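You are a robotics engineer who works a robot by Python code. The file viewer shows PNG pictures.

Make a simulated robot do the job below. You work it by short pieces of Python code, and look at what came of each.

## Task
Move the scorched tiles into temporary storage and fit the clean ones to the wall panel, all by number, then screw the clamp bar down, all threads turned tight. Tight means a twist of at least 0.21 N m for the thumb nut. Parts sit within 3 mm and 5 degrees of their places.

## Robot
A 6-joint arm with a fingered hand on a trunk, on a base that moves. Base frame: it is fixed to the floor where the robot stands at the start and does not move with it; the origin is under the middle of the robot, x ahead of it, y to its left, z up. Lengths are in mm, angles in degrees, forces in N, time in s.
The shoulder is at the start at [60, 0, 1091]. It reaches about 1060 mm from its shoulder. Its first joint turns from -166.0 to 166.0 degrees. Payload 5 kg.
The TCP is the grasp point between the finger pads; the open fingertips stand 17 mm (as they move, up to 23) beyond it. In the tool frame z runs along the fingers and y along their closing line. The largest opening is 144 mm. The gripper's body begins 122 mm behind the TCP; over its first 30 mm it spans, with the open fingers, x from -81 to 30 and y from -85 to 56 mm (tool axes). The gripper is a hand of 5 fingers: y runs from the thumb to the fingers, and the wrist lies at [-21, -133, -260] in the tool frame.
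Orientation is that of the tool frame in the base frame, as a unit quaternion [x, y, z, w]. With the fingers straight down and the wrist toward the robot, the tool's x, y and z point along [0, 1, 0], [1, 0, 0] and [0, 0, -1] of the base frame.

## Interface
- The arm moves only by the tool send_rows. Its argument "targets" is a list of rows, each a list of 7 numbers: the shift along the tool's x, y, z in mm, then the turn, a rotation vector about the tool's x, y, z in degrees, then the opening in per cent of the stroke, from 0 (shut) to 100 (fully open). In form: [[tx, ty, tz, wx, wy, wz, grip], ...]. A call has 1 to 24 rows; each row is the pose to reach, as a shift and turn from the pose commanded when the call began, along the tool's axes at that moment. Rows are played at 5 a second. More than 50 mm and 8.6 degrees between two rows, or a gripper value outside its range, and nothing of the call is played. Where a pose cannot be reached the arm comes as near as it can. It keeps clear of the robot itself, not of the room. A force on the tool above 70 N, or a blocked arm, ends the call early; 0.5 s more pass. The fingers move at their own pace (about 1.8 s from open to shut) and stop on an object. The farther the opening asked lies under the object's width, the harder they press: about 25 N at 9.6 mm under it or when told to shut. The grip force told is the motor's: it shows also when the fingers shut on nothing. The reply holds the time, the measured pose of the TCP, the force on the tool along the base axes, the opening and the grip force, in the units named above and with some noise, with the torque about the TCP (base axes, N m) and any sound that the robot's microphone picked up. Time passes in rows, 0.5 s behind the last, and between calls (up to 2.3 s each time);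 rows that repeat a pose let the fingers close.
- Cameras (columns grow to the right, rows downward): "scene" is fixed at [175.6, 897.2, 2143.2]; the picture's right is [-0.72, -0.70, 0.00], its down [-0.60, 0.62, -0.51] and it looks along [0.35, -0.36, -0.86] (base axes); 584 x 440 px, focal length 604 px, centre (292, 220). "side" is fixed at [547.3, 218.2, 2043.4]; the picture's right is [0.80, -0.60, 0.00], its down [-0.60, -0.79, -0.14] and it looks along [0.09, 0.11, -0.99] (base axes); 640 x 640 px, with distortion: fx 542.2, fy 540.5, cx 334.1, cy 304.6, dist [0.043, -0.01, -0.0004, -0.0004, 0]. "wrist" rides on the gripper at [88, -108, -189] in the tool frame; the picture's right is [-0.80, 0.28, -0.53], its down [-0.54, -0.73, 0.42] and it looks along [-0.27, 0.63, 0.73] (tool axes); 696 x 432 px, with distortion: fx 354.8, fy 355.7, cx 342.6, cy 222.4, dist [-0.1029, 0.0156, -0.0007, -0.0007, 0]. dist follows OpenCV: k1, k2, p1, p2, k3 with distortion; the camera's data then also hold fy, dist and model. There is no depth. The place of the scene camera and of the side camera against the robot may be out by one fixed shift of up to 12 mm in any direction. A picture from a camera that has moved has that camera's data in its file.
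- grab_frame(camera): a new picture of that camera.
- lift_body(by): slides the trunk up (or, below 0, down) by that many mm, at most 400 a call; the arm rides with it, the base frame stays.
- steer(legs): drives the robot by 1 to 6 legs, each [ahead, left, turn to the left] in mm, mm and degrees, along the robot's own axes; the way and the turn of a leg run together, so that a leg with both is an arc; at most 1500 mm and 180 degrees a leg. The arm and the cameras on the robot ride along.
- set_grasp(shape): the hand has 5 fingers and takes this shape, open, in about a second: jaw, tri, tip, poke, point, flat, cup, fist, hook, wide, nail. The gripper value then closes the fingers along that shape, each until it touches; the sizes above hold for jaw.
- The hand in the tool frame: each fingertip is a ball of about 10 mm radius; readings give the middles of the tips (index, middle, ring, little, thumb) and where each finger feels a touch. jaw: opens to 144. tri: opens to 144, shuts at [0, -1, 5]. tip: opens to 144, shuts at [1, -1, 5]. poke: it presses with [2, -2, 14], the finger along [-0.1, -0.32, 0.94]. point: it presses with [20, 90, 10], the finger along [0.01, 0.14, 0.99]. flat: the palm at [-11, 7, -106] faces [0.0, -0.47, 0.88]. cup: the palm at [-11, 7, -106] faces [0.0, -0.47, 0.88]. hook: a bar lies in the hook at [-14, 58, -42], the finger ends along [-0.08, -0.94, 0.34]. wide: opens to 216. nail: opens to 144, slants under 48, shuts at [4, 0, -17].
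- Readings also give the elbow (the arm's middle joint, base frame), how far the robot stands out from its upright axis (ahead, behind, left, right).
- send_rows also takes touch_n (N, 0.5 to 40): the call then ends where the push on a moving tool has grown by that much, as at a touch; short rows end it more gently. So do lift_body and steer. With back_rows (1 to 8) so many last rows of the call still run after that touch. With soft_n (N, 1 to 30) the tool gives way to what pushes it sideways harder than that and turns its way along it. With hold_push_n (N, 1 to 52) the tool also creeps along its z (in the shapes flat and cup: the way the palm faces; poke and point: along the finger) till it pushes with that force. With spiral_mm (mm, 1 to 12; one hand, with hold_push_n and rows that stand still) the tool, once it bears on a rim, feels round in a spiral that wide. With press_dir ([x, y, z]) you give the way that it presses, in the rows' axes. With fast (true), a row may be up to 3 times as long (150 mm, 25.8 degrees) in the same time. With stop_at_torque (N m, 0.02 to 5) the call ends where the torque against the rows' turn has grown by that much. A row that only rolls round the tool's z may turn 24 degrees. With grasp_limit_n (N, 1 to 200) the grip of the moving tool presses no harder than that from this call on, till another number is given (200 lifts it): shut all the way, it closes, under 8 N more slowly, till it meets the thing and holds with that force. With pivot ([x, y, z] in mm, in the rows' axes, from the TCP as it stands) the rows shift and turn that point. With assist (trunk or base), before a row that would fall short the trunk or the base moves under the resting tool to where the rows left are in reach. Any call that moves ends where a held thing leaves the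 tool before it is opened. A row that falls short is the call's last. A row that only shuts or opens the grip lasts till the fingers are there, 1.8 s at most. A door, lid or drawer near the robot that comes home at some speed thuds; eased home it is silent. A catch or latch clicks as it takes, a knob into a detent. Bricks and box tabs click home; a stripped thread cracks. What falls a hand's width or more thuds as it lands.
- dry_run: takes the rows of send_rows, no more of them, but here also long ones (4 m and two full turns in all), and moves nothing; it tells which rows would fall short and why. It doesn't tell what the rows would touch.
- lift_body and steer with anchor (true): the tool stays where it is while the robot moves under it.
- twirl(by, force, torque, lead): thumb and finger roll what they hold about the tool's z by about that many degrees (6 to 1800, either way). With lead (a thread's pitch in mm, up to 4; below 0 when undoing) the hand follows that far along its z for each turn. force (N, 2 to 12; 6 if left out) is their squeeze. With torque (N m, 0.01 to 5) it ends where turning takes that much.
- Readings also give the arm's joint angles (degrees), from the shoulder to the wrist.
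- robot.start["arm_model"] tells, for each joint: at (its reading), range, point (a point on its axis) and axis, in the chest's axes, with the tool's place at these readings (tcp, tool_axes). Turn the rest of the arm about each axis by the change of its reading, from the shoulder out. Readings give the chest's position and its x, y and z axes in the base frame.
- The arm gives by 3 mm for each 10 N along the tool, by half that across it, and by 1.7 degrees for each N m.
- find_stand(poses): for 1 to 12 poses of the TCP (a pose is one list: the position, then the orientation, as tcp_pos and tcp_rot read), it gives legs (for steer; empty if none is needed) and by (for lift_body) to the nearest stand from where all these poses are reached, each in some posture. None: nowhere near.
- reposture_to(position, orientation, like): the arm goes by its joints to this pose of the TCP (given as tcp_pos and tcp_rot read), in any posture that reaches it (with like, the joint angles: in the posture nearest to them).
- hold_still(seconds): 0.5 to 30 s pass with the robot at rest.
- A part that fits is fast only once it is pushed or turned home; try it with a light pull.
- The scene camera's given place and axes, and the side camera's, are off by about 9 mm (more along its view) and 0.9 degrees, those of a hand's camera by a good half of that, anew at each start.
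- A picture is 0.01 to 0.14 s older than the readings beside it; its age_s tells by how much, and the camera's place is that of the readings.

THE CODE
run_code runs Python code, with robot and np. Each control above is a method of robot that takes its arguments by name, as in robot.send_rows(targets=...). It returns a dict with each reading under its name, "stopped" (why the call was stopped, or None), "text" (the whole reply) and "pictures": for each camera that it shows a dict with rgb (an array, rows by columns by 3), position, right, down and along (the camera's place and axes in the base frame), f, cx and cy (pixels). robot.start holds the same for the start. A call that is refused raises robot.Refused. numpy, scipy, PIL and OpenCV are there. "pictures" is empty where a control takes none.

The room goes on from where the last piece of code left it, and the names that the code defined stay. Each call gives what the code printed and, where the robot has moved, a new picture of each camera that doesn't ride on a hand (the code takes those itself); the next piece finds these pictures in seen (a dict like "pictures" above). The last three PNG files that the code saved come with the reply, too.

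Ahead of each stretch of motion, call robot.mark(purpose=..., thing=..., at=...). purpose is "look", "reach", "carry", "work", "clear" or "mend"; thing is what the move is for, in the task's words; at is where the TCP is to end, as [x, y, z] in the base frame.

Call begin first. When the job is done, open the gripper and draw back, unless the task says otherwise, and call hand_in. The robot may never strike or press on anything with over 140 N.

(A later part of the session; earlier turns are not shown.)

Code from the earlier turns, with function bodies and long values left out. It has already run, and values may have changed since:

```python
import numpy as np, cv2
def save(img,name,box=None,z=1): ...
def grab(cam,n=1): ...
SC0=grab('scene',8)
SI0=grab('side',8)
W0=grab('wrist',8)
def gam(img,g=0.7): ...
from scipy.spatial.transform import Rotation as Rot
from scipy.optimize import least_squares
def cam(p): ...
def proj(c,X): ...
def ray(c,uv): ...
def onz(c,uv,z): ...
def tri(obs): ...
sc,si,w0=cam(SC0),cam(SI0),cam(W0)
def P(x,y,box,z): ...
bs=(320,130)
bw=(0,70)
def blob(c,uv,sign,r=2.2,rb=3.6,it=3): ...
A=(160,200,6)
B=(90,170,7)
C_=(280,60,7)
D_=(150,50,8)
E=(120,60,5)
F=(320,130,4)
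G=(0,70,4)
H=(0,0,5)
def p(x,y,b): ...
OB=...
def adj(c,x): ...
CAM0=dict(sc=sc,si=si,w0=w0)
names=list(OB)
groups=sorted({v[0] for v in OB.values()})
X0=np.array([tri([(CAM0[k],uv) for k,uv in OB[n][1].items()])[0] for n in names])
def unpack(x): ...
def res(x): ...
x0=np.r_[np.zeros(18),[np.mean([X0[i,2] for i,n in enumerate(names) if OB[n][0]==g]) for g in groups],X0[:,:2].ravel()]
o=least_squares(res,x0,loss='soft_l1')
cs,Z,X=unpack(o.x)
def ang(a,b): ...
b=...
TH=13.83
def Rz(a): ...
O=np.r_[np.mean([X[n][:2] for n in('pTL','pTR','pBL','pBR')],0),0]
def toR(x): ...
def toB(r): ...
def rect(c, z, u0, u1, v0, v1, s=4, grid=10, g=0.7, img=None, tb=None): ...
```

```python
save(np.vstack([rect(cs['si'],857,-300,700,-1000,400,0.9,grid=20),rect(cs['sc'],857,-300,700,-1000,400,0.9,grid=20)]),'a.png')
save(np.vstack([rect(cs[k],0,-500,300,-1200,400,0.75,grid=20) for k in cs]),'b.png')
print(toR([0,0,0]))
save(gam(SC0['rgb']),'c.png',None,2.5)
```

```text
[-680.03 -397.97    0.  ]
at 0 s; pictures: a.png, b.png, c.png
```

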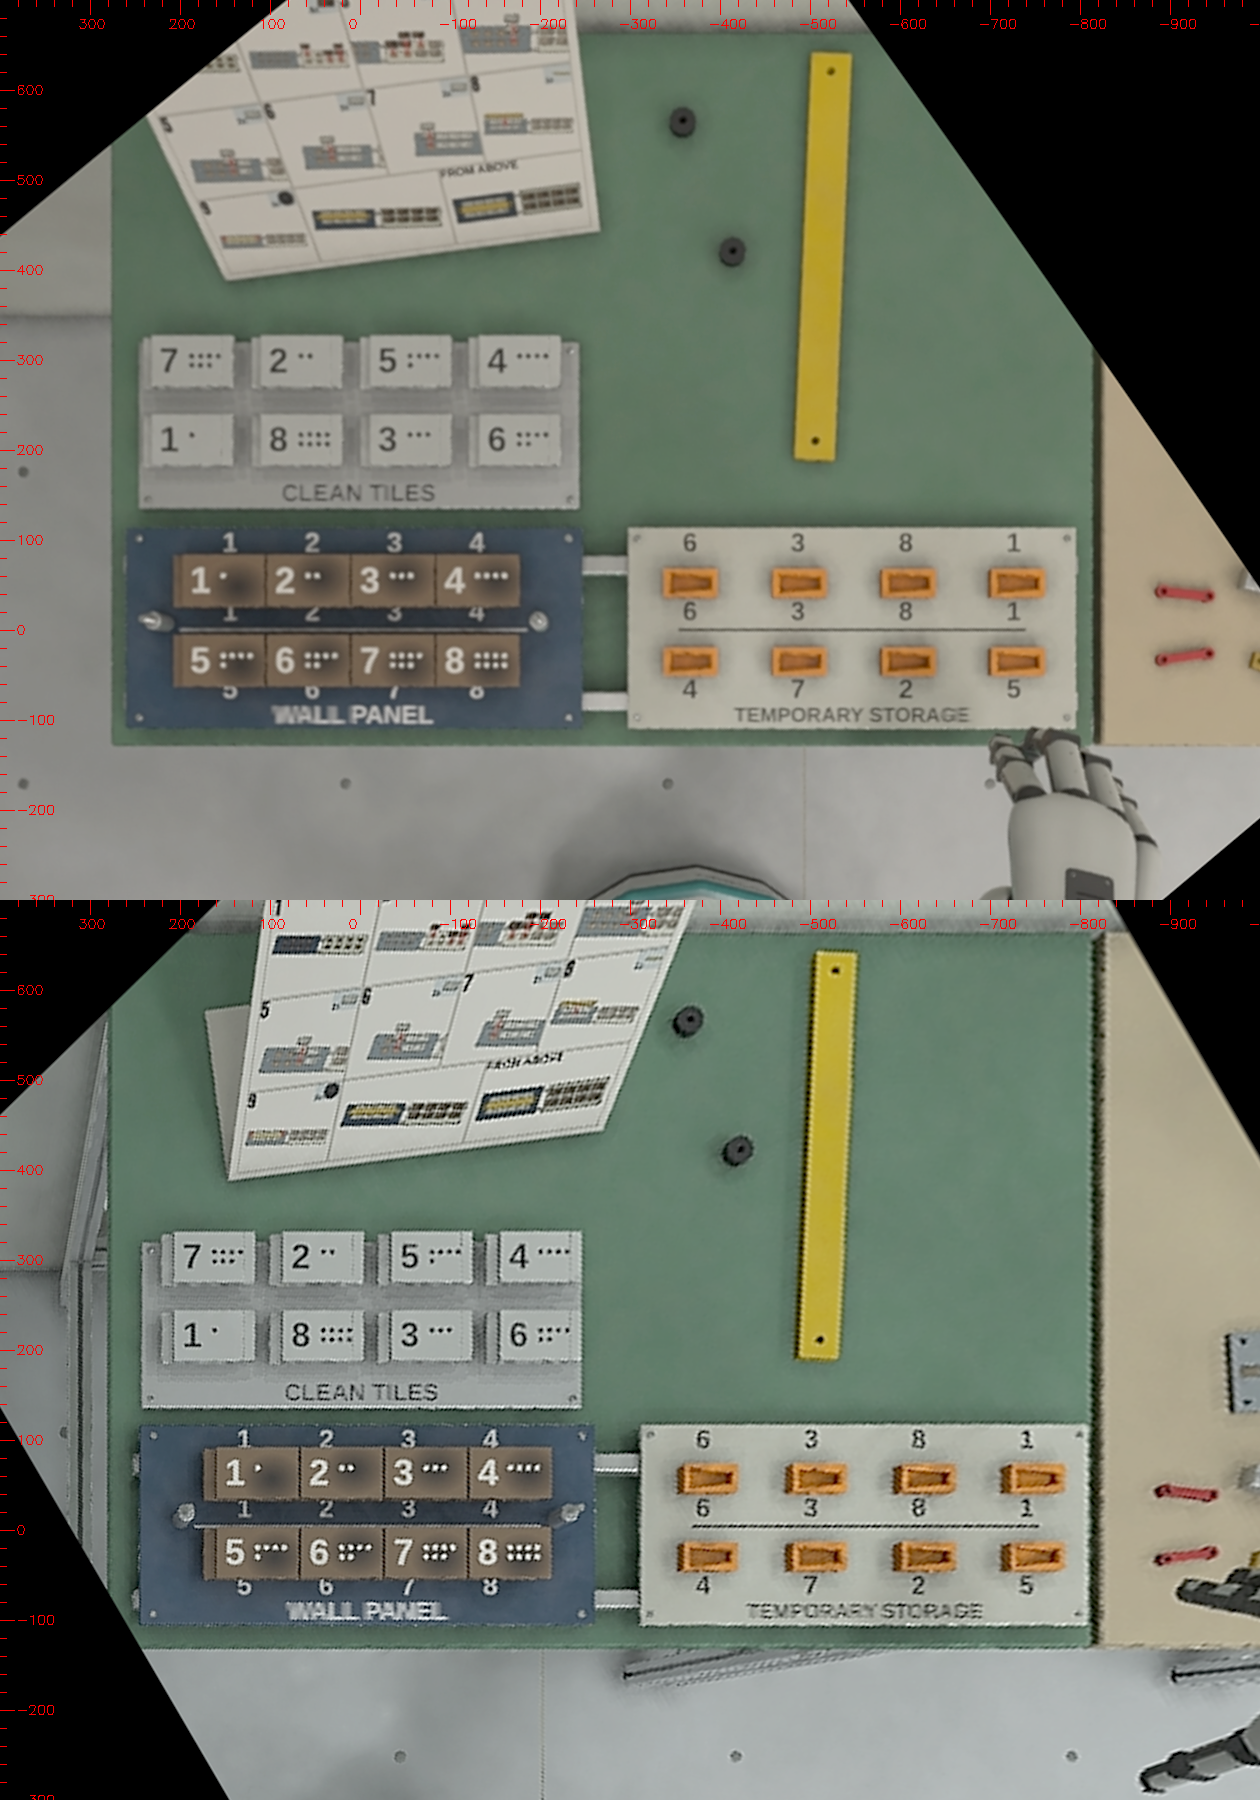

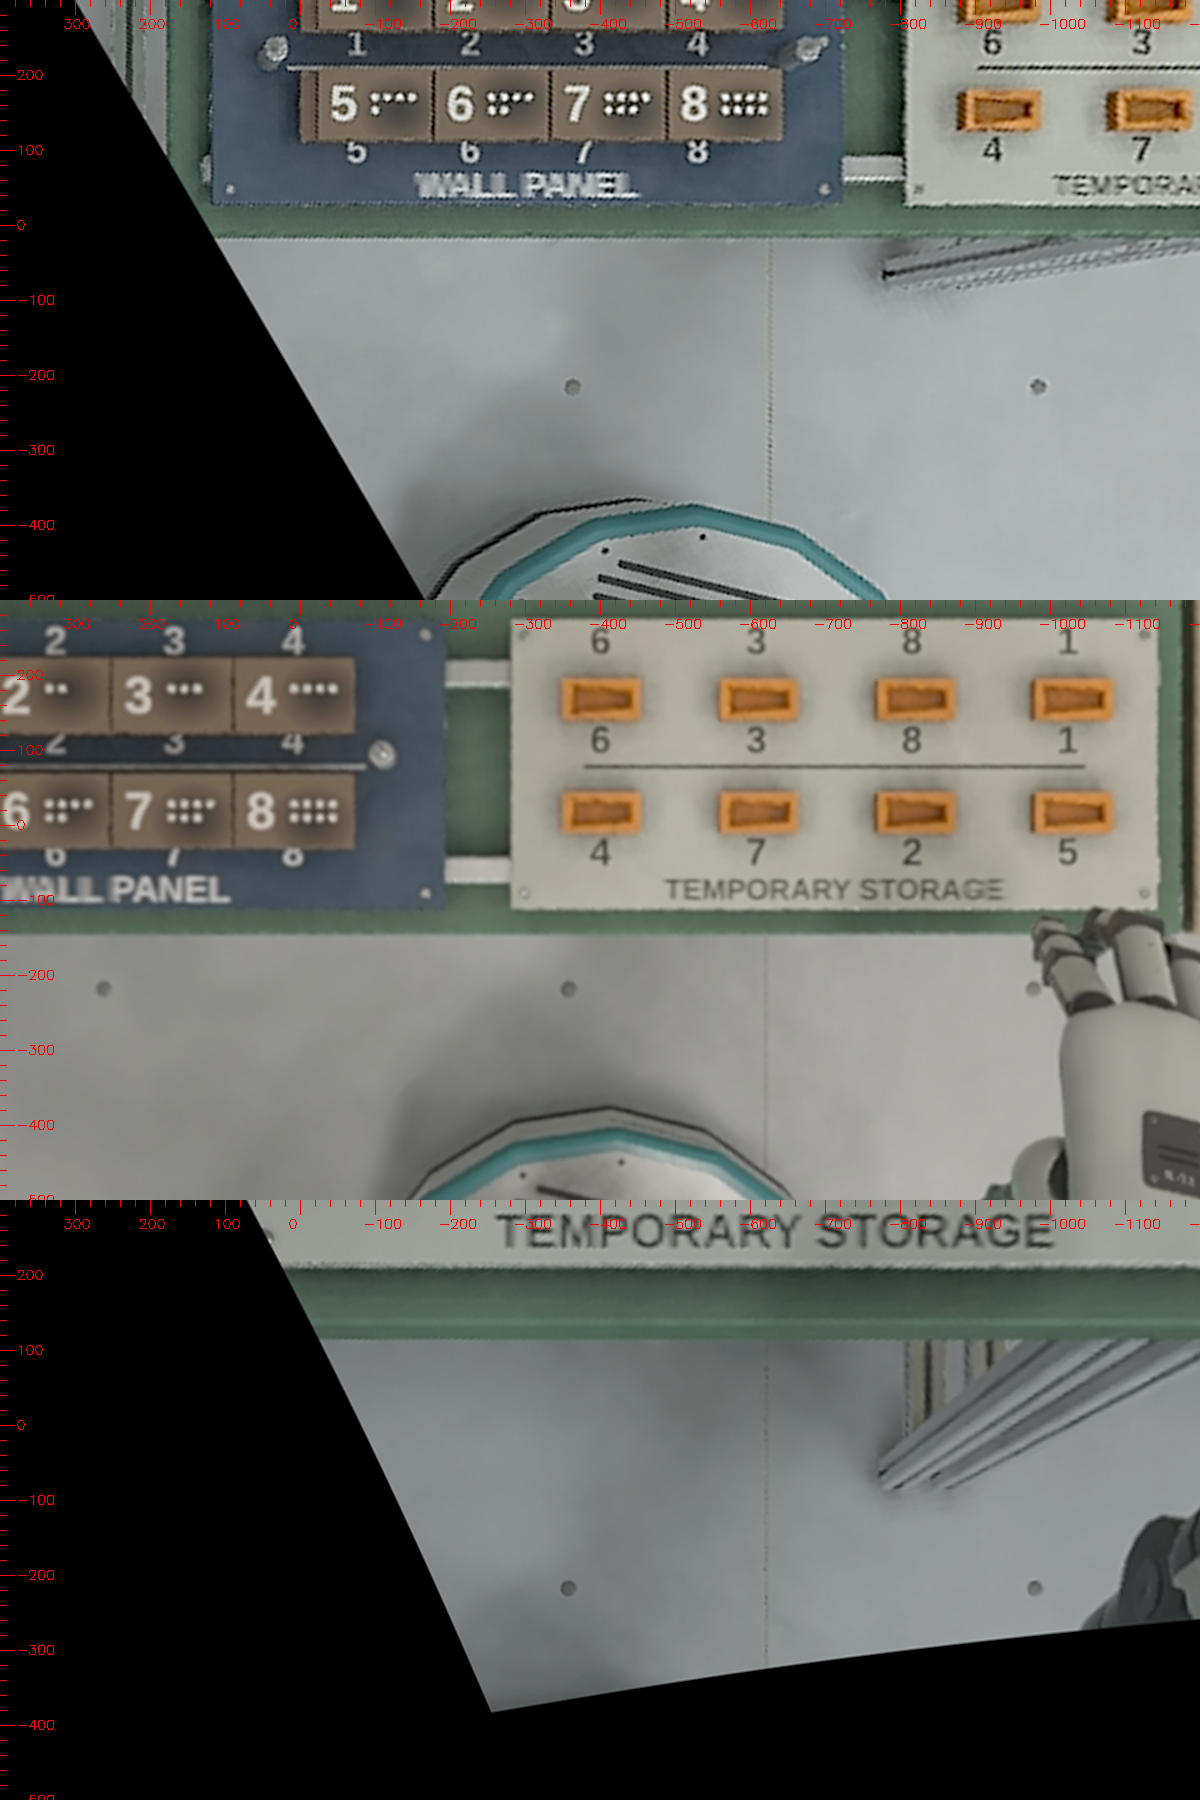

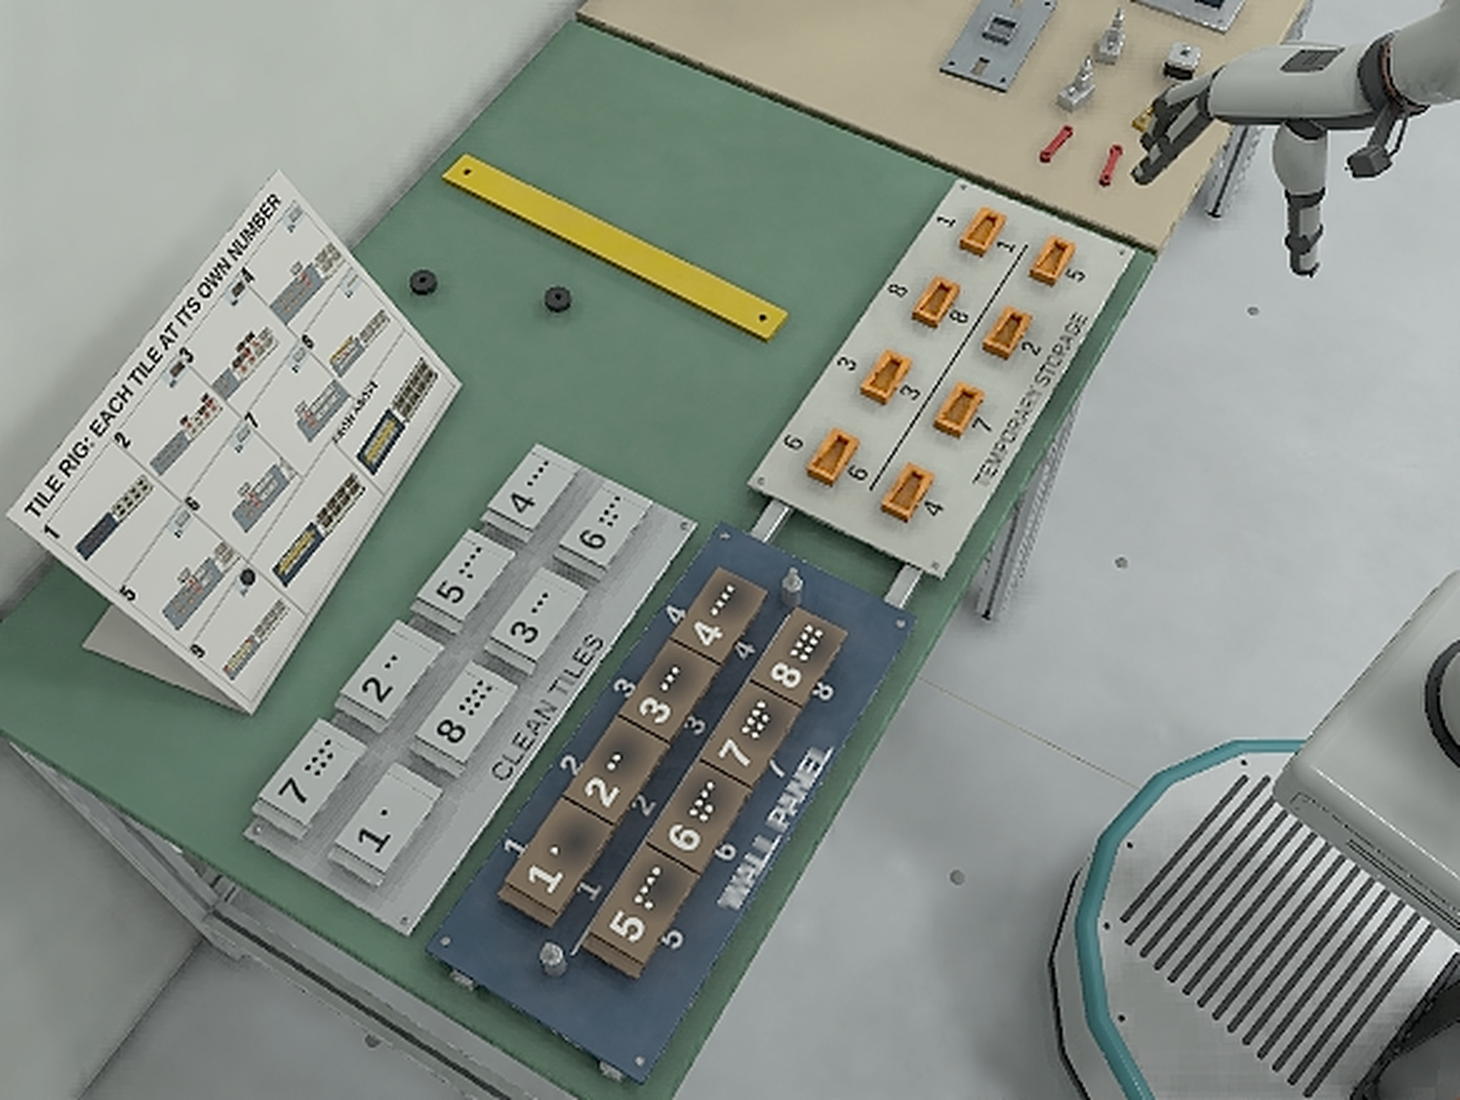

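```python
AM=robot.start['arm_model']
Q0=np.array(AM['at']); PT=np.array(AM['point']); AX=np.array(AM['axis']); RG=np.array(AM['range'])
T0=np.array(AM['tcp']); R0=np.array(AM['tool_axes']).T
JI=[0,1,3,4,5,6]
def fk(q,pts=False):
    R=np.eye(3); t=np.zeros(3); ps=[]
    for i in range(7):
        ps.append(R@PT[i]+t)
        if i==2: continue
        a=AX[i]/np.linalg.norm(AX[i]); Ri=Rot.from_rotvec(a*np.radians(q[i]-Q0[i])).as_matrix()
        t=t+R@(PT[i]-Ri@PT[i]); R=R@Ri
    return (R@T0+t,R@R0,np.array(ps)) if pts else (R@T0+t,R@R0)
def ik(p,R,q0=Q0):
    def f(x):
        q=np.zeros(7); q[JI]=x; a,b=fk(q)
        return np.r_[a-p,300*Rot.from_matrix(b@R.T).as_rotvec()]
    o=least_squares(f,np.clip(np.array(q0)[JI],RG[JI,0]+.1,RG[JI,1]-.1),bounds=(RG[JI,0],RG[JI,1]))
    q=np.zeros(7); q[JI]=o.x; 
    return q,np.linalg.norm(o.fun)
RD=np.array([[0,1,0],[1,0,0],[0,0,-1.]]).T
def Rtool(yaw): return Rz(TH+yaw)@RD   # yaw against the rig
poses={'p1':(47,134,905,0),'p5':(-37,134,905,0),'p8':(-37,-134,905,0),'p8hi':(-37,-250,980,0),'s4':(-37,-366,905,0),'s5':(-37,-717,905,0),'s1':(47,-717,905,0),'c7':(286,176,885,0),'c7hi':(286,176,960,0),'c4':(286,-176,885,0),
'bar+':(411,-513,870,87.5),'bar-':(411,-513,870,-92.5),'barP':(5,0,925,0),'n1':(414,-413,865,0),'n2':(557,-358,865,0),'postL':(5,204,935,0),'postR':(5,-204,935,0)}
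def test(su,sv,hd,cz,keys=None):
    c=toB([su,sv,cz]); Rc=Rz(hd)
    print('stand',su,sv,hd,cz,c)
    for k,(u,v,z,y) in poses.items():
        if keys and k not in keys: continue
        q,e=ik(Rc.T@(toB([u,v,z])-c),Rc.T@Rtool(y))
        print('  ',k,q.round(0),round(e,1))
test(-480,-250,TH,1091)
test(-480,-250,TH,1000)
```

```text
stand -480 -250 13.83 1091 [ 158.86  191.49 1091.  ]
   p1 [-47.  21.   0. 111. -64.  39.  80.] 0.0
   p5 [-55.  14.   0. 121. -67.  42.  89.] 0.0
   p8 [-21. -10.   0. 147. -58.  18.  65.] 14.0
   p8hi [  5. -25.   0. 147.   2.  25. -18.] 3.7
   s4 [ 29.  -9.   0. 147.  59.  22. -92.] 1.8
   s5 [  63.   28.    0.  100.   35.   53. -110.] 0.0
   s1 [  56.   34.    0.   90.   33.   50. -100.] 0.0
   c7 [-35.  54.   0.  59. -45.  47.  43.] 0.0
   c7hi [-35.  50.   0.  55. -43.  55.  35.] 0.0
   c4 [ -5.  33.   0.  94. -16.  18.  11.] 0.0
   bar+ [  25.   81.    0.   12.    2.  104. -145.] 121.1
   bar- [  9.  81.   0.  12. -65.  93.  60.] 42.4
   barP [-38.   2.   0. 132. -65.  30.  78.] 0.0
   n1 [ 15.  60.   0.  50.   5.  40. -35.] 0.0
   n2 [  8.  83.   0.  12.  -6.  48. -23.] 65.7
   postL [-56.  22.   0. 104. -61.  49.  77.] 0.0
   postR [ -5. -12.   0. 145. -19.  12.  17.] 0.0
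stand -480 -250 13.83 1000 [ 158.86  191.49 1000.  ]
   p1 [-47.  13.   0. 107. -55.  48.  63.] 0.0
   p5 [-55.   5.   0. 117. -59.  52.  71.] 0.0
   p8 [-21. -24.   0. 144. -36.  31.  34.] 0.0
   p8hi [  5. -32.   0. 139.  -6.  42. -19.] 0.0
   s4 [ 29. -20.   0. 142.  27.  35. -64.] 0.0
   s5 [  63.   21.    0.   96.   26.   62. -103.] 0.0
   s1 [ 56.  28.   0.  86.  24.  59. -93.] 0.0
   c7 [-35.  49.   0.  54. -43.  57.  33.] 0.0
   c7hi [-35.  48.   0.  45. -43.  67.  25.] 0.0
   c4 [ -5.  27.   0.  91. -15.  30.   3.] 0.0
   bar+ [  26.   75.    0.   12.    0.  109. -145.] 128.0
   bar- [  9.  75.   0.  12. -68.  99.  54.] 48.9
   barP [-38.  -7.   0. 127. -50.  42.  55.] 0.0
   n1 [ 15.  56.   0.  45.  -1.  51. -35.] 0.0
   n2 [  9.  77.   0.  12.  -8.  54. -24.] 70.6
   postL [-56.  16.   0.  99. -56.  59.  63.] 0.0
   postR [ -5. -21.   0. 138. -14.  31.   2.] 0.0
at 0 s; pictures: none, as the robot has not moved
```

```python
for i in range(4):
    w=robot.grab_frame(camera='wrist'); pp=w['pictures']['wrist']; print(w['text'],w['taken'],pp['position'],np.round(pp['along']*1000,1))
test(-520,-230,TH,950)
test(-385,-330,TH,1040,['bar-','barP','n1','n2','postL','postR'])
```

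```text
taken  [ 409.8    2.8 1343.2] [ 625.4 -268.3 -732.8]
taken  [ 409.8    2.8 1343.2] [ 625.4 -268.3 -732.8]
taken  [ 409.8    2.8 1343.2] [ 625.4 -268.3 -732.8]
taken  [ 409.8    2.8 1343.2] [ 625.4 -268.3 -732.8]
stand -520 -230 13.83 950 [115.24 201.35 950.  ]
   p1 [-43.  12.   0. 100. -49.  51.  50.] 0.0
   p5 [-50.   3.   0. 111. -54.  54.  58.] 0.0
   p8 [-15. -21.   0. 135. -26.  36.  17.] 0.0
   p8hi [  8. -25.   0. 127.  -5.  48. -25.] 0.0
   s4 [ 28. -16.   0. 131.  19.  41. -59.] 0.0
   s5 [ 60.  25.   0.  83.  19.  68. -96.] 0.0
   s1 [ 54.  33.   0.  72.  17.  67. -87.] 0.0
   c7 [-32.  55.   0.  37. -41.  68.  21.] 0.0
   c7hi [-32.  63.   0.  12. -45.  87.   7.] 3.3
   c4 [ -3.  30.   0.  78. -14.  41.  -5.] 0.0
   bar+ [  26.   72.    0.   12.    3.  106. -143.] 166.0
   bar- [ 10.  72.   0.  12. -66.  95.  54.] 85.4
   barP [-32.  -7.   0. 119. -42.  45.  39.] 0.0
   n1 [ 15.  71.   0.  12.  -9.  70. -37.] 14.8
   n2 [  9.  74.   0.  12.  -7.  51. -24.] 108.2
   postL [-51.  15.   0.  93. -53.  62.  52.] 0.0
   postR [ -1. -17.   0. 127. -11.  38.  -8.] 0.0
stand -385 -330 13.83 1040 [ 270.23  136.52 1040.  ]
   bar- [  4.  57.   0.  49. -65.  92.  71.] 0.0
   barP [-57.  -4.   0. 131. -61.  50.  78.] 0.0
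   n1 [ 10.  37.   0.  84.   8.  27. -28.] 0.0
   n2 [  4.  66.   0.  33. -10.  52. -19.] 0.0
   postL [-69.  22.   0.  96. -61.  65.  74.] 0.0
   postR [-28. -28.   0. 147. -40.  39.  39.] 18.2
at 0 s; pictures: none, as the robot has not moved
```

```python
LOG=[]; VIEWS=[]
def rd(r,show=True):
    global LAST
    LAST=r; LOG.append({k:v for k,v in r.items() if k!='pictures'})
    if show:
        R=Rot.from_quat(r['tcp_rot']).as_matrix(); e=Rot.from_matrix(R@Rtool(0).T).as_rotvec()
        print('t',r['clock'],'stop',r['stopped'],'rig',toR(r['tcp_pos']),'rot',np.degrees(e)@Rz(TH),'F',np.array(r['contact_force'])@Rz(TH),'M',np.array(r['torque'])@Rz(TH),'w',r['grip_width'],'gf',r['grip_force'])
    return r
def view(name,n=4):
    p=grab('wrist',n); c=cam(p); c['name']=name; c['tcp']=np.array(LAST['tcp_pos']); c['q']=LAST['tcp_rot']; c['last']=LOG[-1]
    VIEWS.append(c); return c
test(-490,-210,TH,970,['p5','p8hi','s4','s5','c7','c7hi'])
robot.mark(purpose='reach',thing='scorched tile 1',at=toB([47.1,134.1,912]).tolist())
r=rd(robot.set_grasp(shape='tri')); print(r['text'])
d=toB([-490,-210,0])[:2]; h=np.radians(TH)/2
leg=(Rz(-TH/2)@np.r_[d,0])[:2]*h/np.sin(h)
r=rd(robot.steer(legs=[[leg[0],leg[1],TH]])); print(r['text'])
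v1=view('v1')
r=rd(robot.lift_body(by=-120)); print(r['text'])
v2=view('v2')
save(gam(v1['img']),'a.png',None,2); save(gam(v2['img']),'b.png',None,2)
```

```text
stand -490 -210 13.83 970 [139.59 227.94 970.  ]
   p5 [-51.  -1.   0. 119. -55.  52.  63.] 0.0
   p8hi [ 13. -30.   0. 133.  -0.  48. -32.] 0.0
   s4 [ 34. -17.   0. 135.  24.  42. -69.] 0.0
   s5 [  64.   26.    0.   84.   21.   68. -101.] 0.0
   c7 [-32.  45.   0.  57. -40.  56.  29.] 0.0
   c7hi [-32.  45.   0.  47. -41.  68.  20.] 0.0
t 0.9 stop None rig [-196.54 -604.74 1154.5 ] rot [  0.     0.   -13.99] F [-0.29  0.48 -0.4 ] M [-0.    0.02 -0.04] w 142.3 gf 0.1
clock: 0.9
tcp_pos: [518.9, -85.2, 1154.5]
tcp_rot: [0.708, 0.706, 0.0, 0.0]
contact_force: [-0.4, 0.4, -0.4]
torque: [-0.01, 0.02, -0.04]
grip_width: 142.3
grip_force: 0.1
shape: tri
fingertips: [[11.5, 81.0, 4.8], [-13.5, 81.9, 6.3], [-36.2, -10.6, -75.5], [-51.5, -13.3, -79.5], [0.4, -82.7, 3.1]]
joint angles: [18.1, -17.7, 0.0, 116.6, 0.5, 54.2, -39.3]
elbow: [-8.9, 22.5, 1436.4]
trunk travel left (down, up): [-500.0, 90.0]
robot x, y, heading: [-1.9, -1.3, -0.2]
stands out: [626.0, 319.0, 319.0, 319.0]
chest position: [0.2, -0.3, 1091.2]
chest axes: [[1.0, 0.0, -0.0003], [0.0, 1.0, -0.0002], [0.0003, 0.0002, 1.0]]
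t 2.9 stop None rig [  27.12 -293.58 1154.  ] rot [-0.23  0.11 -0.02] F [0.05 0.19 0.4 ] M [ 0.02 -0.04  0.04] w 142.3 gf 0.1
clock: 2.9
tcp_pos: [661.7, 270.4, 1154.0]
tcp_rot: [0.617, 0.787, -0.002, 0.001]
contact_force: [0.0, 0.2, 0.4]
torque: [0.03, -0.03, 0.04]
grip_width: 142.3
grip_force: 0.1
shape: tri
fingertips: [[11.5, 81.0, 4.8], [-12.1, 81.8, 5.7], [-34.0, -10.0, -78.9], [-52.4, -12.1, -88.5], [0.4, -82.7, 3.1]]
joint angles: [18.0, -17.6, 0.0, 116.5, 0.4, 54.2, -39.3]
elbow: [125.2, 245.7, 1440.7]
trunk travel left (down, up): [-500.0, 90.0]
robot x, y, heading: [141.5, 228.1, 14.0]
stands out: [626.0, 319.0, 319.0, 319.0]
chest position: [137.9, 228.8, 1091.1]
chest axes: [[0.971, 0.2389, -0.0001], [-0.2389, 0.971, 0.0001], [0.0002, -0.0001, 1.0]]
t 4.9 stop None rig [  27.44 -294.38 1035.6 ] rot [-0.07  0.09 -0.02] F [ 0.24 -0.68  0.2 ] M [0. 0. 0.] w 142.3 gf 0.0
clock: 4.9
tcp_pos: [662.2, 269.7, 1035.6]
tcp_rot: [0.617, 0.787, -0.001, 0.0]
contact_force: [0.4, -0.6, 0.2]
torque: [0.0, 0.0, 0.0]
grip_width: 142.3
grip_force: 0.0
shape: tri
fingertips: [[11.5, 81.0, 4.8], [-12.1, 81.8, 5.7], [-34.0, -10.0, -78.9], [-52.4, -12.1, -88.5], [0.4, -82.7, 3.1]]
joint angles: [18.1, -17.6, 0.0, 116.6, 0.6, 54.1, -39.3]
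elbow: [125.8, 248.4, 1323.7]
trunk travel left (down, up): [-380.0, 210.0]
robot x, y, heading: [141.6, 228.2, 14.0]
stands out: [626.0, 319.0, 319.0, 319.0]
chest position: [139.3, 230.0, 971.9]
chest axes: [[0.9711, 0.2386, -0.0003], [-0.2386, 0.9711, -0.0002], [0.0003, 0.0003, 1.0]]
at 5 s; pictures: scene, side, a.png, b.png
```

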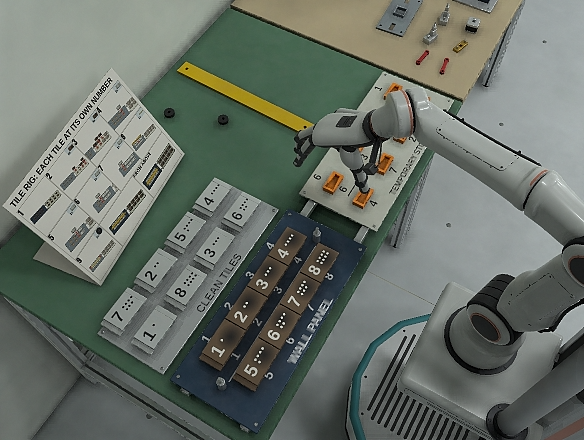

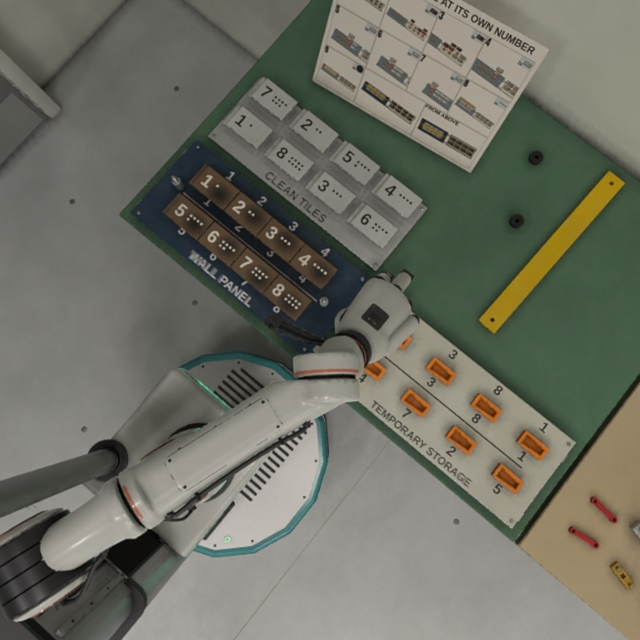

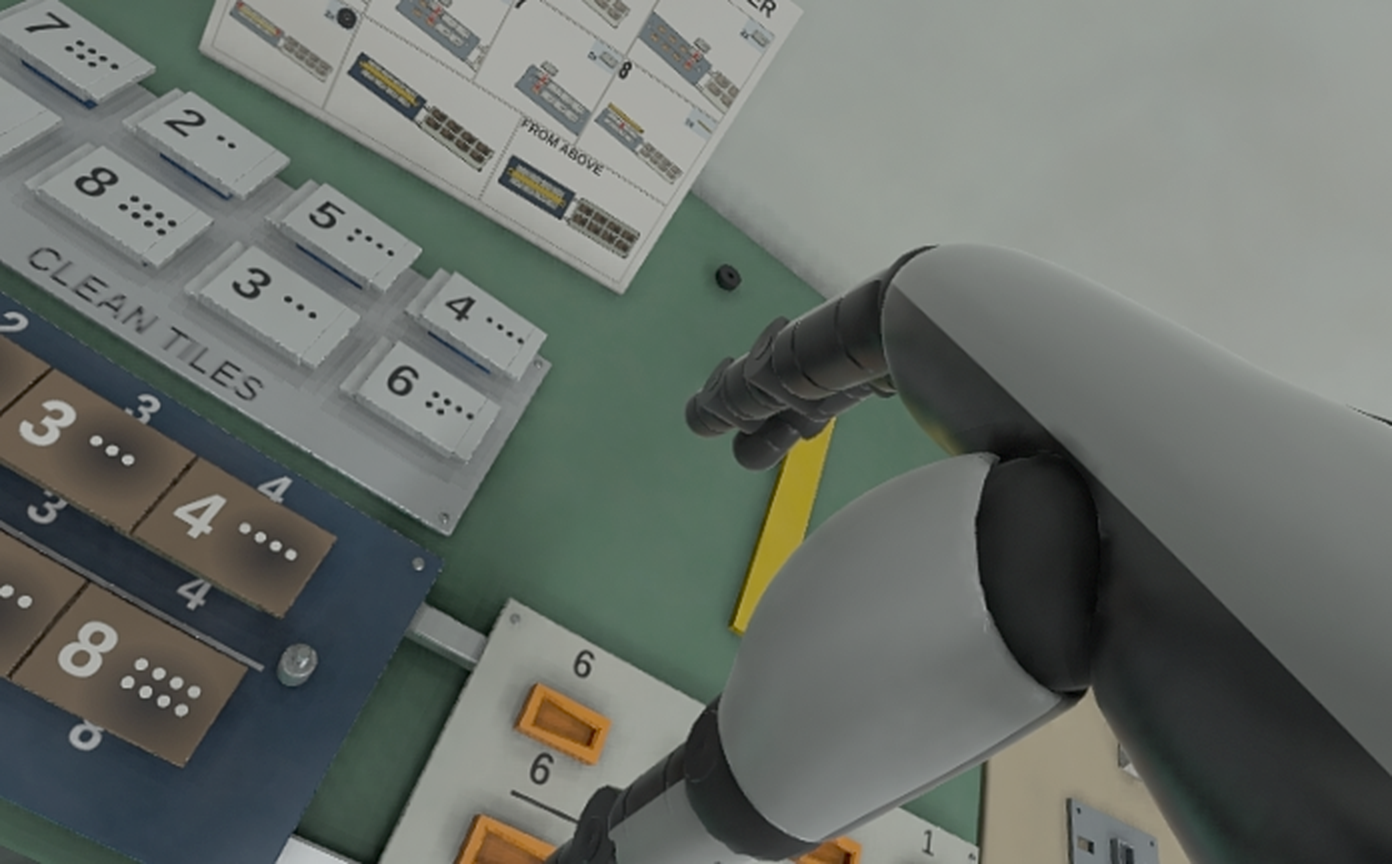

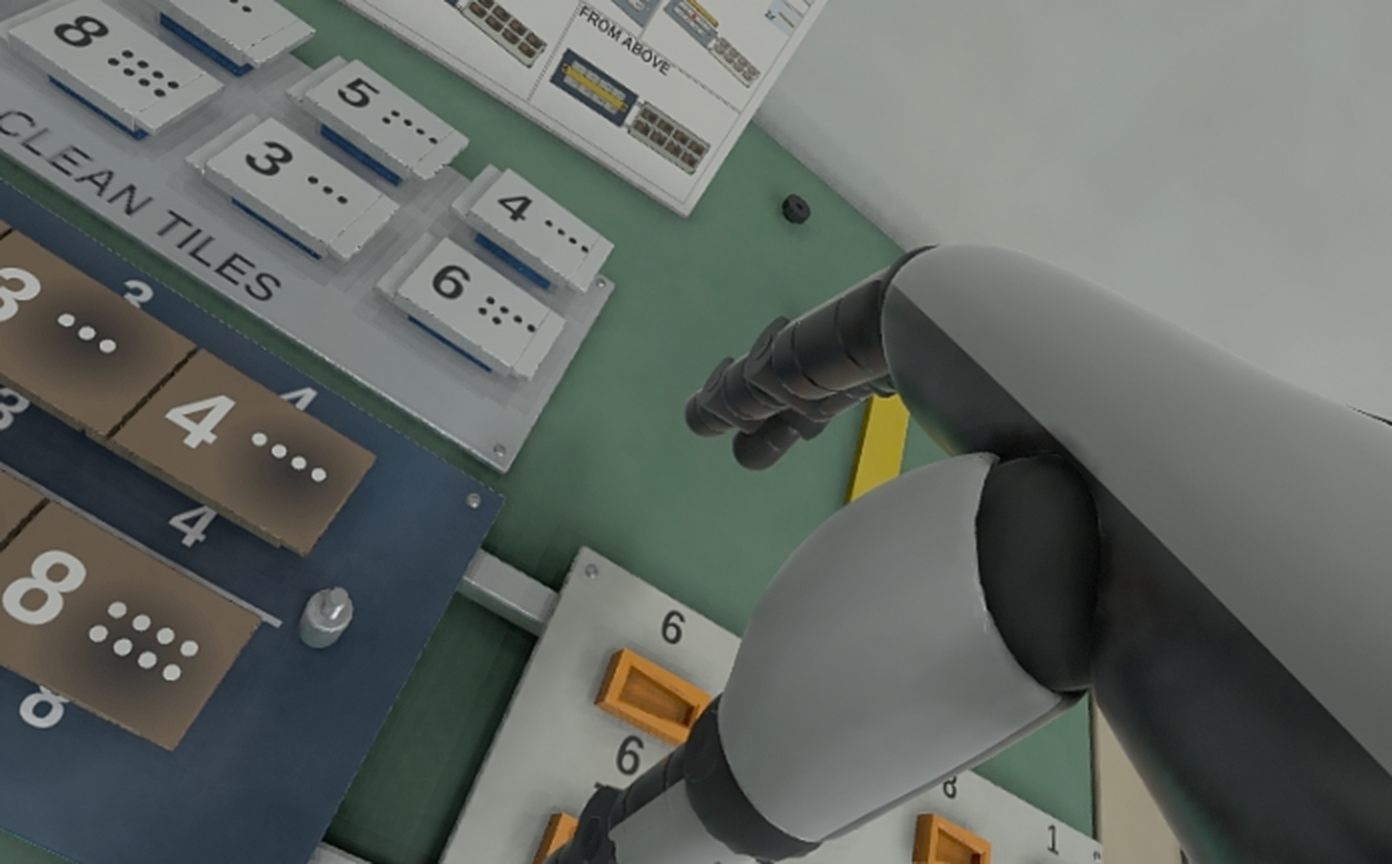

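```python
def adjw(c,m,n=None):
    # m: mount error in camera axes (shift 3, turn 3); n: this view's own error
    x=m if n is None else m+n
    d=dict(c); d['R']=Rot.from_rotvec(np.radians(x[3:6])).as_matrix()@c['R']; d['C']=c['C']+x[:3]@c['R']; return d
def patch(c,Xp,half,s=4,ch=None):
    t=(np.arange(int(2*half*s))+.5)/s-half; a,b=np.meshgrid(t,t)
    Pp=np.stack([Xp[0]+a,Xp[1]+b,np.full_like(a,Xp[2])],-1); m=(proj(c,Pp)-.5).astype(np.float32)
    g=c['img'].astype(np.float32).mean(2)
    return cv2.remap(g,m[...,0],m[...,1],cv2.INTER_CUBIC,borderMode=cv2.BORDER_CONSTANT,borderValue=-1),a,b
def dotfind(c,Xp,sign,r=3.0,search=3.5):
    uv=proj(c,Xp); h,w=c['img'].shape[:2]
    if ((Xp-c['C'])@c['R'][2])<0 or not(6<uv[0]<w-6 and 6<uv[1]<h-6): return None
    g,a,b=patch(c,Xp,search+r+3)
    if g.min()<0: return None
    k=cv2.GaussianBlur(g,(0,0),r*4*.5)-cv2.GaussianBlur(g,(0,0),r*4*1.2)
    k=np.where(np.hypot(a,b)<search,sign*k,-1e9); i=np.unravel_index(k.argmax(),k.shape); q=np.array([a[i],b[i]])
    if k[i]<4 or np.hypot(*q)>search-.4: return None
    for _ in range(4):
        d=np.hypot(a-q[0],b-q[1]); bg=np.median(g[(d>r+.9)&(d<r+2)]); ww=np.clip(sign*(g-bg),0,None)*(d<r+1.2)
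        ww=np.clip(ww-.25*ww.max(),0,.4*ww.max()); q=np.array([(ww*a).sum(),(ww*b).sum()])/ww.sum()
    return proj(c,Xp+np.r_[q,0])
w0['name']='w0'; w0['last']={k:v for k,v in robot.start.items() if k!='pictures'}; VIEWS.insert(0,w0)
RAW=dict(sc=sc,si=si,**{v['name']:v for v in VIEWS})
Z2=(0,0,2)
for n,a,b in [('pTR',(418,564),(473,500)),('sTL',(514,618),(591,571)),('cBR',(444,518),(500,450)),('cTR',(539,364),(602,284)),('nut2',(730,273),(798,204)),('t4a',(245,528),(259,439)),('t4d',(290,554),(318,474)),('t3a',(96,441),(66,320)),('t3c',(128,460),(108,346)),('c3a',(289,301),(313,181)),('c3c',(312,316),(342,198)),('c4a',(488,320),(550,224)),('c4d',(519,340),(584,249)),('c6d',(470,416),(531,327)),('c5d',(391,253),(432,140))]:
    OB[n][1]['v1']=p(*a,Z2); OB[n][1]['v2']=p(*b,Z2)
OB['c7d'][1]['v1']=p(114,66,Z2); OB['c2a'][1]['v1']=p(221,139,Z2)
SIG={}
def BA(verbose=True):
    global X,Z,CS,MOUNT
    names=list(OB); groups=sorted({v[0] for v in OB.values()}); ck=list(RAW); nc=len(ck)
    idx={k:[i for i,n in enumerate(names) if k in OB[n][1]] for k in ck}
    uv={k:np.array([OB[names[i]][1][k] for i in idx[k]]).reshape(-1,2) for k in ck}
    sg={k:np.array([(.25 if OB[names[i]][0] in('tile','ctile','bar') else .45) for i in idx[k]]) for k in ck}
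    gi=np.array([groups.index(OB[n][0]) for n in names])
    def un(x):
        m=x[:6]; e=x[6:6+6*nc].reshape(nc,6); z=x[6+6*nc:6+6*nc+len(groups)]; xy=x[6+6*nc+len(groups):].reshape(-1,2)
        return m,e,z,np.c_[xy,z[gi]],{k:(adj(RAW[k],e[i]) if k in('sc','si') else adjw(RAW[k],m,e[i])) for i,k in enumerate(ck)}
    def f(x):
        m,e,z,XX,c=un(x); r=[m[:3]/3.5,m[3:]/.35]
        for i,k in enumerate(ck):
            r.append(e[i]/(np.array([10,10,10,.6,.6,.6]) if k in('sc','si') else np.array([.4,.4,.4,.1,.1,.1])))
            if idx[k]:
                d=((proj(c[k],XX[idx[k]])-uv[k])/sg[k][:,None]).ravel(); r.append(np.sign(d)*np.sqrt(8*(np.sqrt(1+d*d/4)-1)))
        return np.concatenate(r)
    x0=np.r_[np.zeros(6+6*nc),[Z[g] for g in groups],np.array([X[n][:2] for n in names]).ravel()]
    o=least_squares(f,x0,x_scale='jac',max_nfev=30); m,e,z,XX,CS=un(o.x); MOUNT=m
    X=dict(zip(names,XX)); Z=dict(zip(groups,z))
    if verbose:
        cov=np.linalg.inv(o.jac.T@o.jac); sd=np.sqrt(np.diag(cov))
        print('mount',m,'sd',sd[:6]); print({g:round(v,1) for g,v in Z.items()})
        for i,k in enumerate(ck): print(k,e[i],len(idx[k]),'rms',np.sqrt(np.mean((proj(CS[k],XX[idx[k]])-uv[k])**2)).round(2) if idx[k] else '')
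BA()
for n in ['t1','t4d','t5d','c7d','c4d','pTL','sTL','sTR','sBR','bar1','bar2','nut1','nut2']: print(n,toR(X[n]))
```

```text
mount [ 1.21 -1.56  0.88  0.46  0.13 -0.04] sd [3.   3.01 3.25 0.15 0.13 0.14]
{'bar': np.float64(862.5), 'cplate': np.float64(859.6), 'ctile': np.float64(892.6), 'nut': np.float64(869.3), 'pl0': np.float64(879.9), 'plate': np.float64(879.2), 'tile': np.float64(912.6)}
sc [-12.78   5.64   7.57  -0.43  -0.63  -0.09] 37 rms 0.12
si [ -7.82  -2.98 -12.88  -0.45   0.21   0.24] 38 rms 0.15
w0 [-0.04 -0.01  0.05 -0.06  0.02  0.06] 12 rms 0.14
v1 [ 0.13  0.14 -0.1   0.1   0.    0.02] 17 rms 0.24
v2 [-0.08 -0.15  0.05 -0.   -0.01 -0.08] 15 rms 0.23
t1 [ 52.37 130.65 912.62]
t4d [  52.85 -166.86  912.62]
t5d [-32.36 102.21 912.62]
c7d [292.12 144.51 892.61]
c4d [ 292.56 -208.74  892.61]
pTL [ 97.89 235.9  879.23]
sTL [  98.18 -307.11  879.23]
sTR [  99.39 -776.84  879.23]
sBR [ -96.43 -777.01  879.23]
bar1 [ 209.46 -504.89  862.48]
bar2 [ 618.58 -522.07  862.48]
nut1 [ 416.56 -412.63  869.32]
nut2 [ 560.85 -356.41  869.32]
at 5 s; pictures: none, as the robot has not moved
```

```python
from scipy.spatial.transform import Slerp
CMD={}
def sync(r=None):
    r=r or LAST; CMD['p']=np.array(r['tcp_pos'],float); CMD['R']=Rot.from_quat(r['tcp_rot']).as_matrix()
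sync(); CMD['g']=100.
def pct(w): return float(np.clip(100*w/143.,0,100))
def mkrows(ps,Rs,gs):
    return [list(map(float,np.r_[CMD['R'].T@(a-CMD['p']),np.degrees(Rot.from_matrix(CMD['R'].T@R).as_rotvec()),g])) for a,R,g in zip(ps,Rs,gs)]
def play(ps,Rs,gs,show=True,**kw):
    r=robot.send_rows(targets=mkrows(ps,Rs,gs),**kw); rd(r,show)
    CMD['g']=gs[-1]
    if r['stopped'] or any(k in kw for k in('hold_push_n','soft_n')):
        sync()
    else: CMD['p']=np.array(ps[-1],float); CMD['R']=Rs[-1]
    return r
def curve(wps,rad=40):
    wps=[np.array(w,float) for w in wps]; out=[wps[0]]
    for i in range(1,len(wps)-1):
        a,b,c=wps[i-1],wps[i],wps[i+1]; la,lc=np.linalg.norm(a-b),np.linalg.norm(c-b)
        ra,rc=(rad[i-1] if isinstance(rad,list) else (rad,rad))
        ra=min(ra,la*(1 if i==1 else .5)); rc=min(rc,lc*(1 if i==len(wps)-2 else .5))
        A_=b+(a-b)/la*ra; C2=b+(c-b)/lc*rc
        for t in np.linspace(0,1,21): out.append((1-t)**2*A_+2*t*(1-t)*b+t*t*C2)
    out.append(wps[-1]); out=np.array(out)
    s=np.r_[0,np.cumsum(np.linalg.norm(np.diff(out,axis=0),axis=1))]
    return out,s
def profile(L,vmax=48,v0=14,v1=8,acc=16,nmin=1):
    n=nmin
    while True:
        i=np.arange(n); v=np.minimum(vmax,np.minimum(v0+acc*i,v1+acc*.8*(n-1-i)))
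        if v.sum()>=L: break
        n+=1
    return np.cumsum(v)/v.sum()
def plan(wps,R=None,g=None,rad=40,rspan=(0,1),gspan=(0,.6),**kw):
    pts,s=curve([CMD['p']]+list(wps),rad); R=CMD['R'] if R is None else R; g=CMD['g'] if g is None else g
    sl=Slerp([0,1],Rot.from_matrix([CMD['R'],R])); tot=np.degrees(Rot.from_matrix(CMD['R'].T@R).magnitude()); nmin=kw.pop('nmin',1)
    while True:
        f=profile(s[-1],nmin=nmin,**kw); fr=np.clip((f-rspan[0])/(rspan[1]-rspan[0]),0,1)
        if np.diff(np.r_[0,fr]).max()*tot<8.4: break
        nmin=len(f)+1
    ps=np.stack([np.interp(f*s[-1],s,pts[:,k]) for k in range(3)],1)
    gs=CMD['g']+(g-CMD['g'])*np.clip((f-gspan[0])/(gspan[1]-gspan[0]),0,1)
    return ps,list(sl(fr).as_matrix()),list(gs)
def go(wps,R=None,g=None,opts={},**kw):
    ps,Rs,gs=plan(wps,R,g,**kw); n=len(ps); k=int(np.ceil(n/24)); cuts=np.linspace(0,n,k+1).astype(int)
    for a,b in zip(cuts[:-1],cuts[1:]):
        r=play(ps[a:b],Rs[a:b],gs[a:b],**opts)
        if r['stopped']: print(r['text']); break
    return r
tgt=toB([47.5,136.5,950])
r=go([toB([45,60,985]),tgt],Rtool(0),pct(66),rad=60)
print(r['text'])
v3=view('v3'); RAW['v3']=v3
save(gam(v3['img']),'a.png',None,2)
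save(gam(v3['img']),'b.png',(200,120,480,400),5)
```

```text
t 8.6 stop None rig [ 46.77 136.39 947.6 ] rot [-0.23  0.11 -0.02] F [ 0.12 -0.75 -0.3 ] M [ 0.01 -0.07 -0.02] w 66.1 gf 0.0
clock: 8.6
tcp_pos: [578.0, 692.6, 947.6]
tcp_rot: [0.617, 0.787, -0.002, 0.001]
contact_force: [0.3, -0.7, -0.3]
torque: [0.03, -0.06, -0.02]
grip_width: 66.1
grip_force: 0.0
shape: tri
fingertips: [[11.8, 43.0, 5.5], [-12.6, 43.0, 4.9], [-34.6, -10.1, -78.1], [-52.4, -12.1, -88.5], [0.0, -43.6, 5.3]]
joint angles: [-43.1, 5.9, 0.0, 105.0, -49.0, 53.6, 48.4]
elbow: [236.4, 306.4, 1318.2]
joints allow a turn about the tool's z of: [100.0, -150.0]
trunk travel left (down, up): [-380.0, 210.0]
robot x, y, heading: [141.6, 228.2, 14.0]
stands out: [632.0, 319.0, 450.0, 319.0]
chest position: [138.4, 230.7, 971.9]
chest axes: [[0.9711, 0.2386, -0.0006], [-0.2386, 0.9711, -0.0013], [0.0003, 0.0014, 1.0]]
at 9 s; pictures: scene, side, a.png, b.png
```

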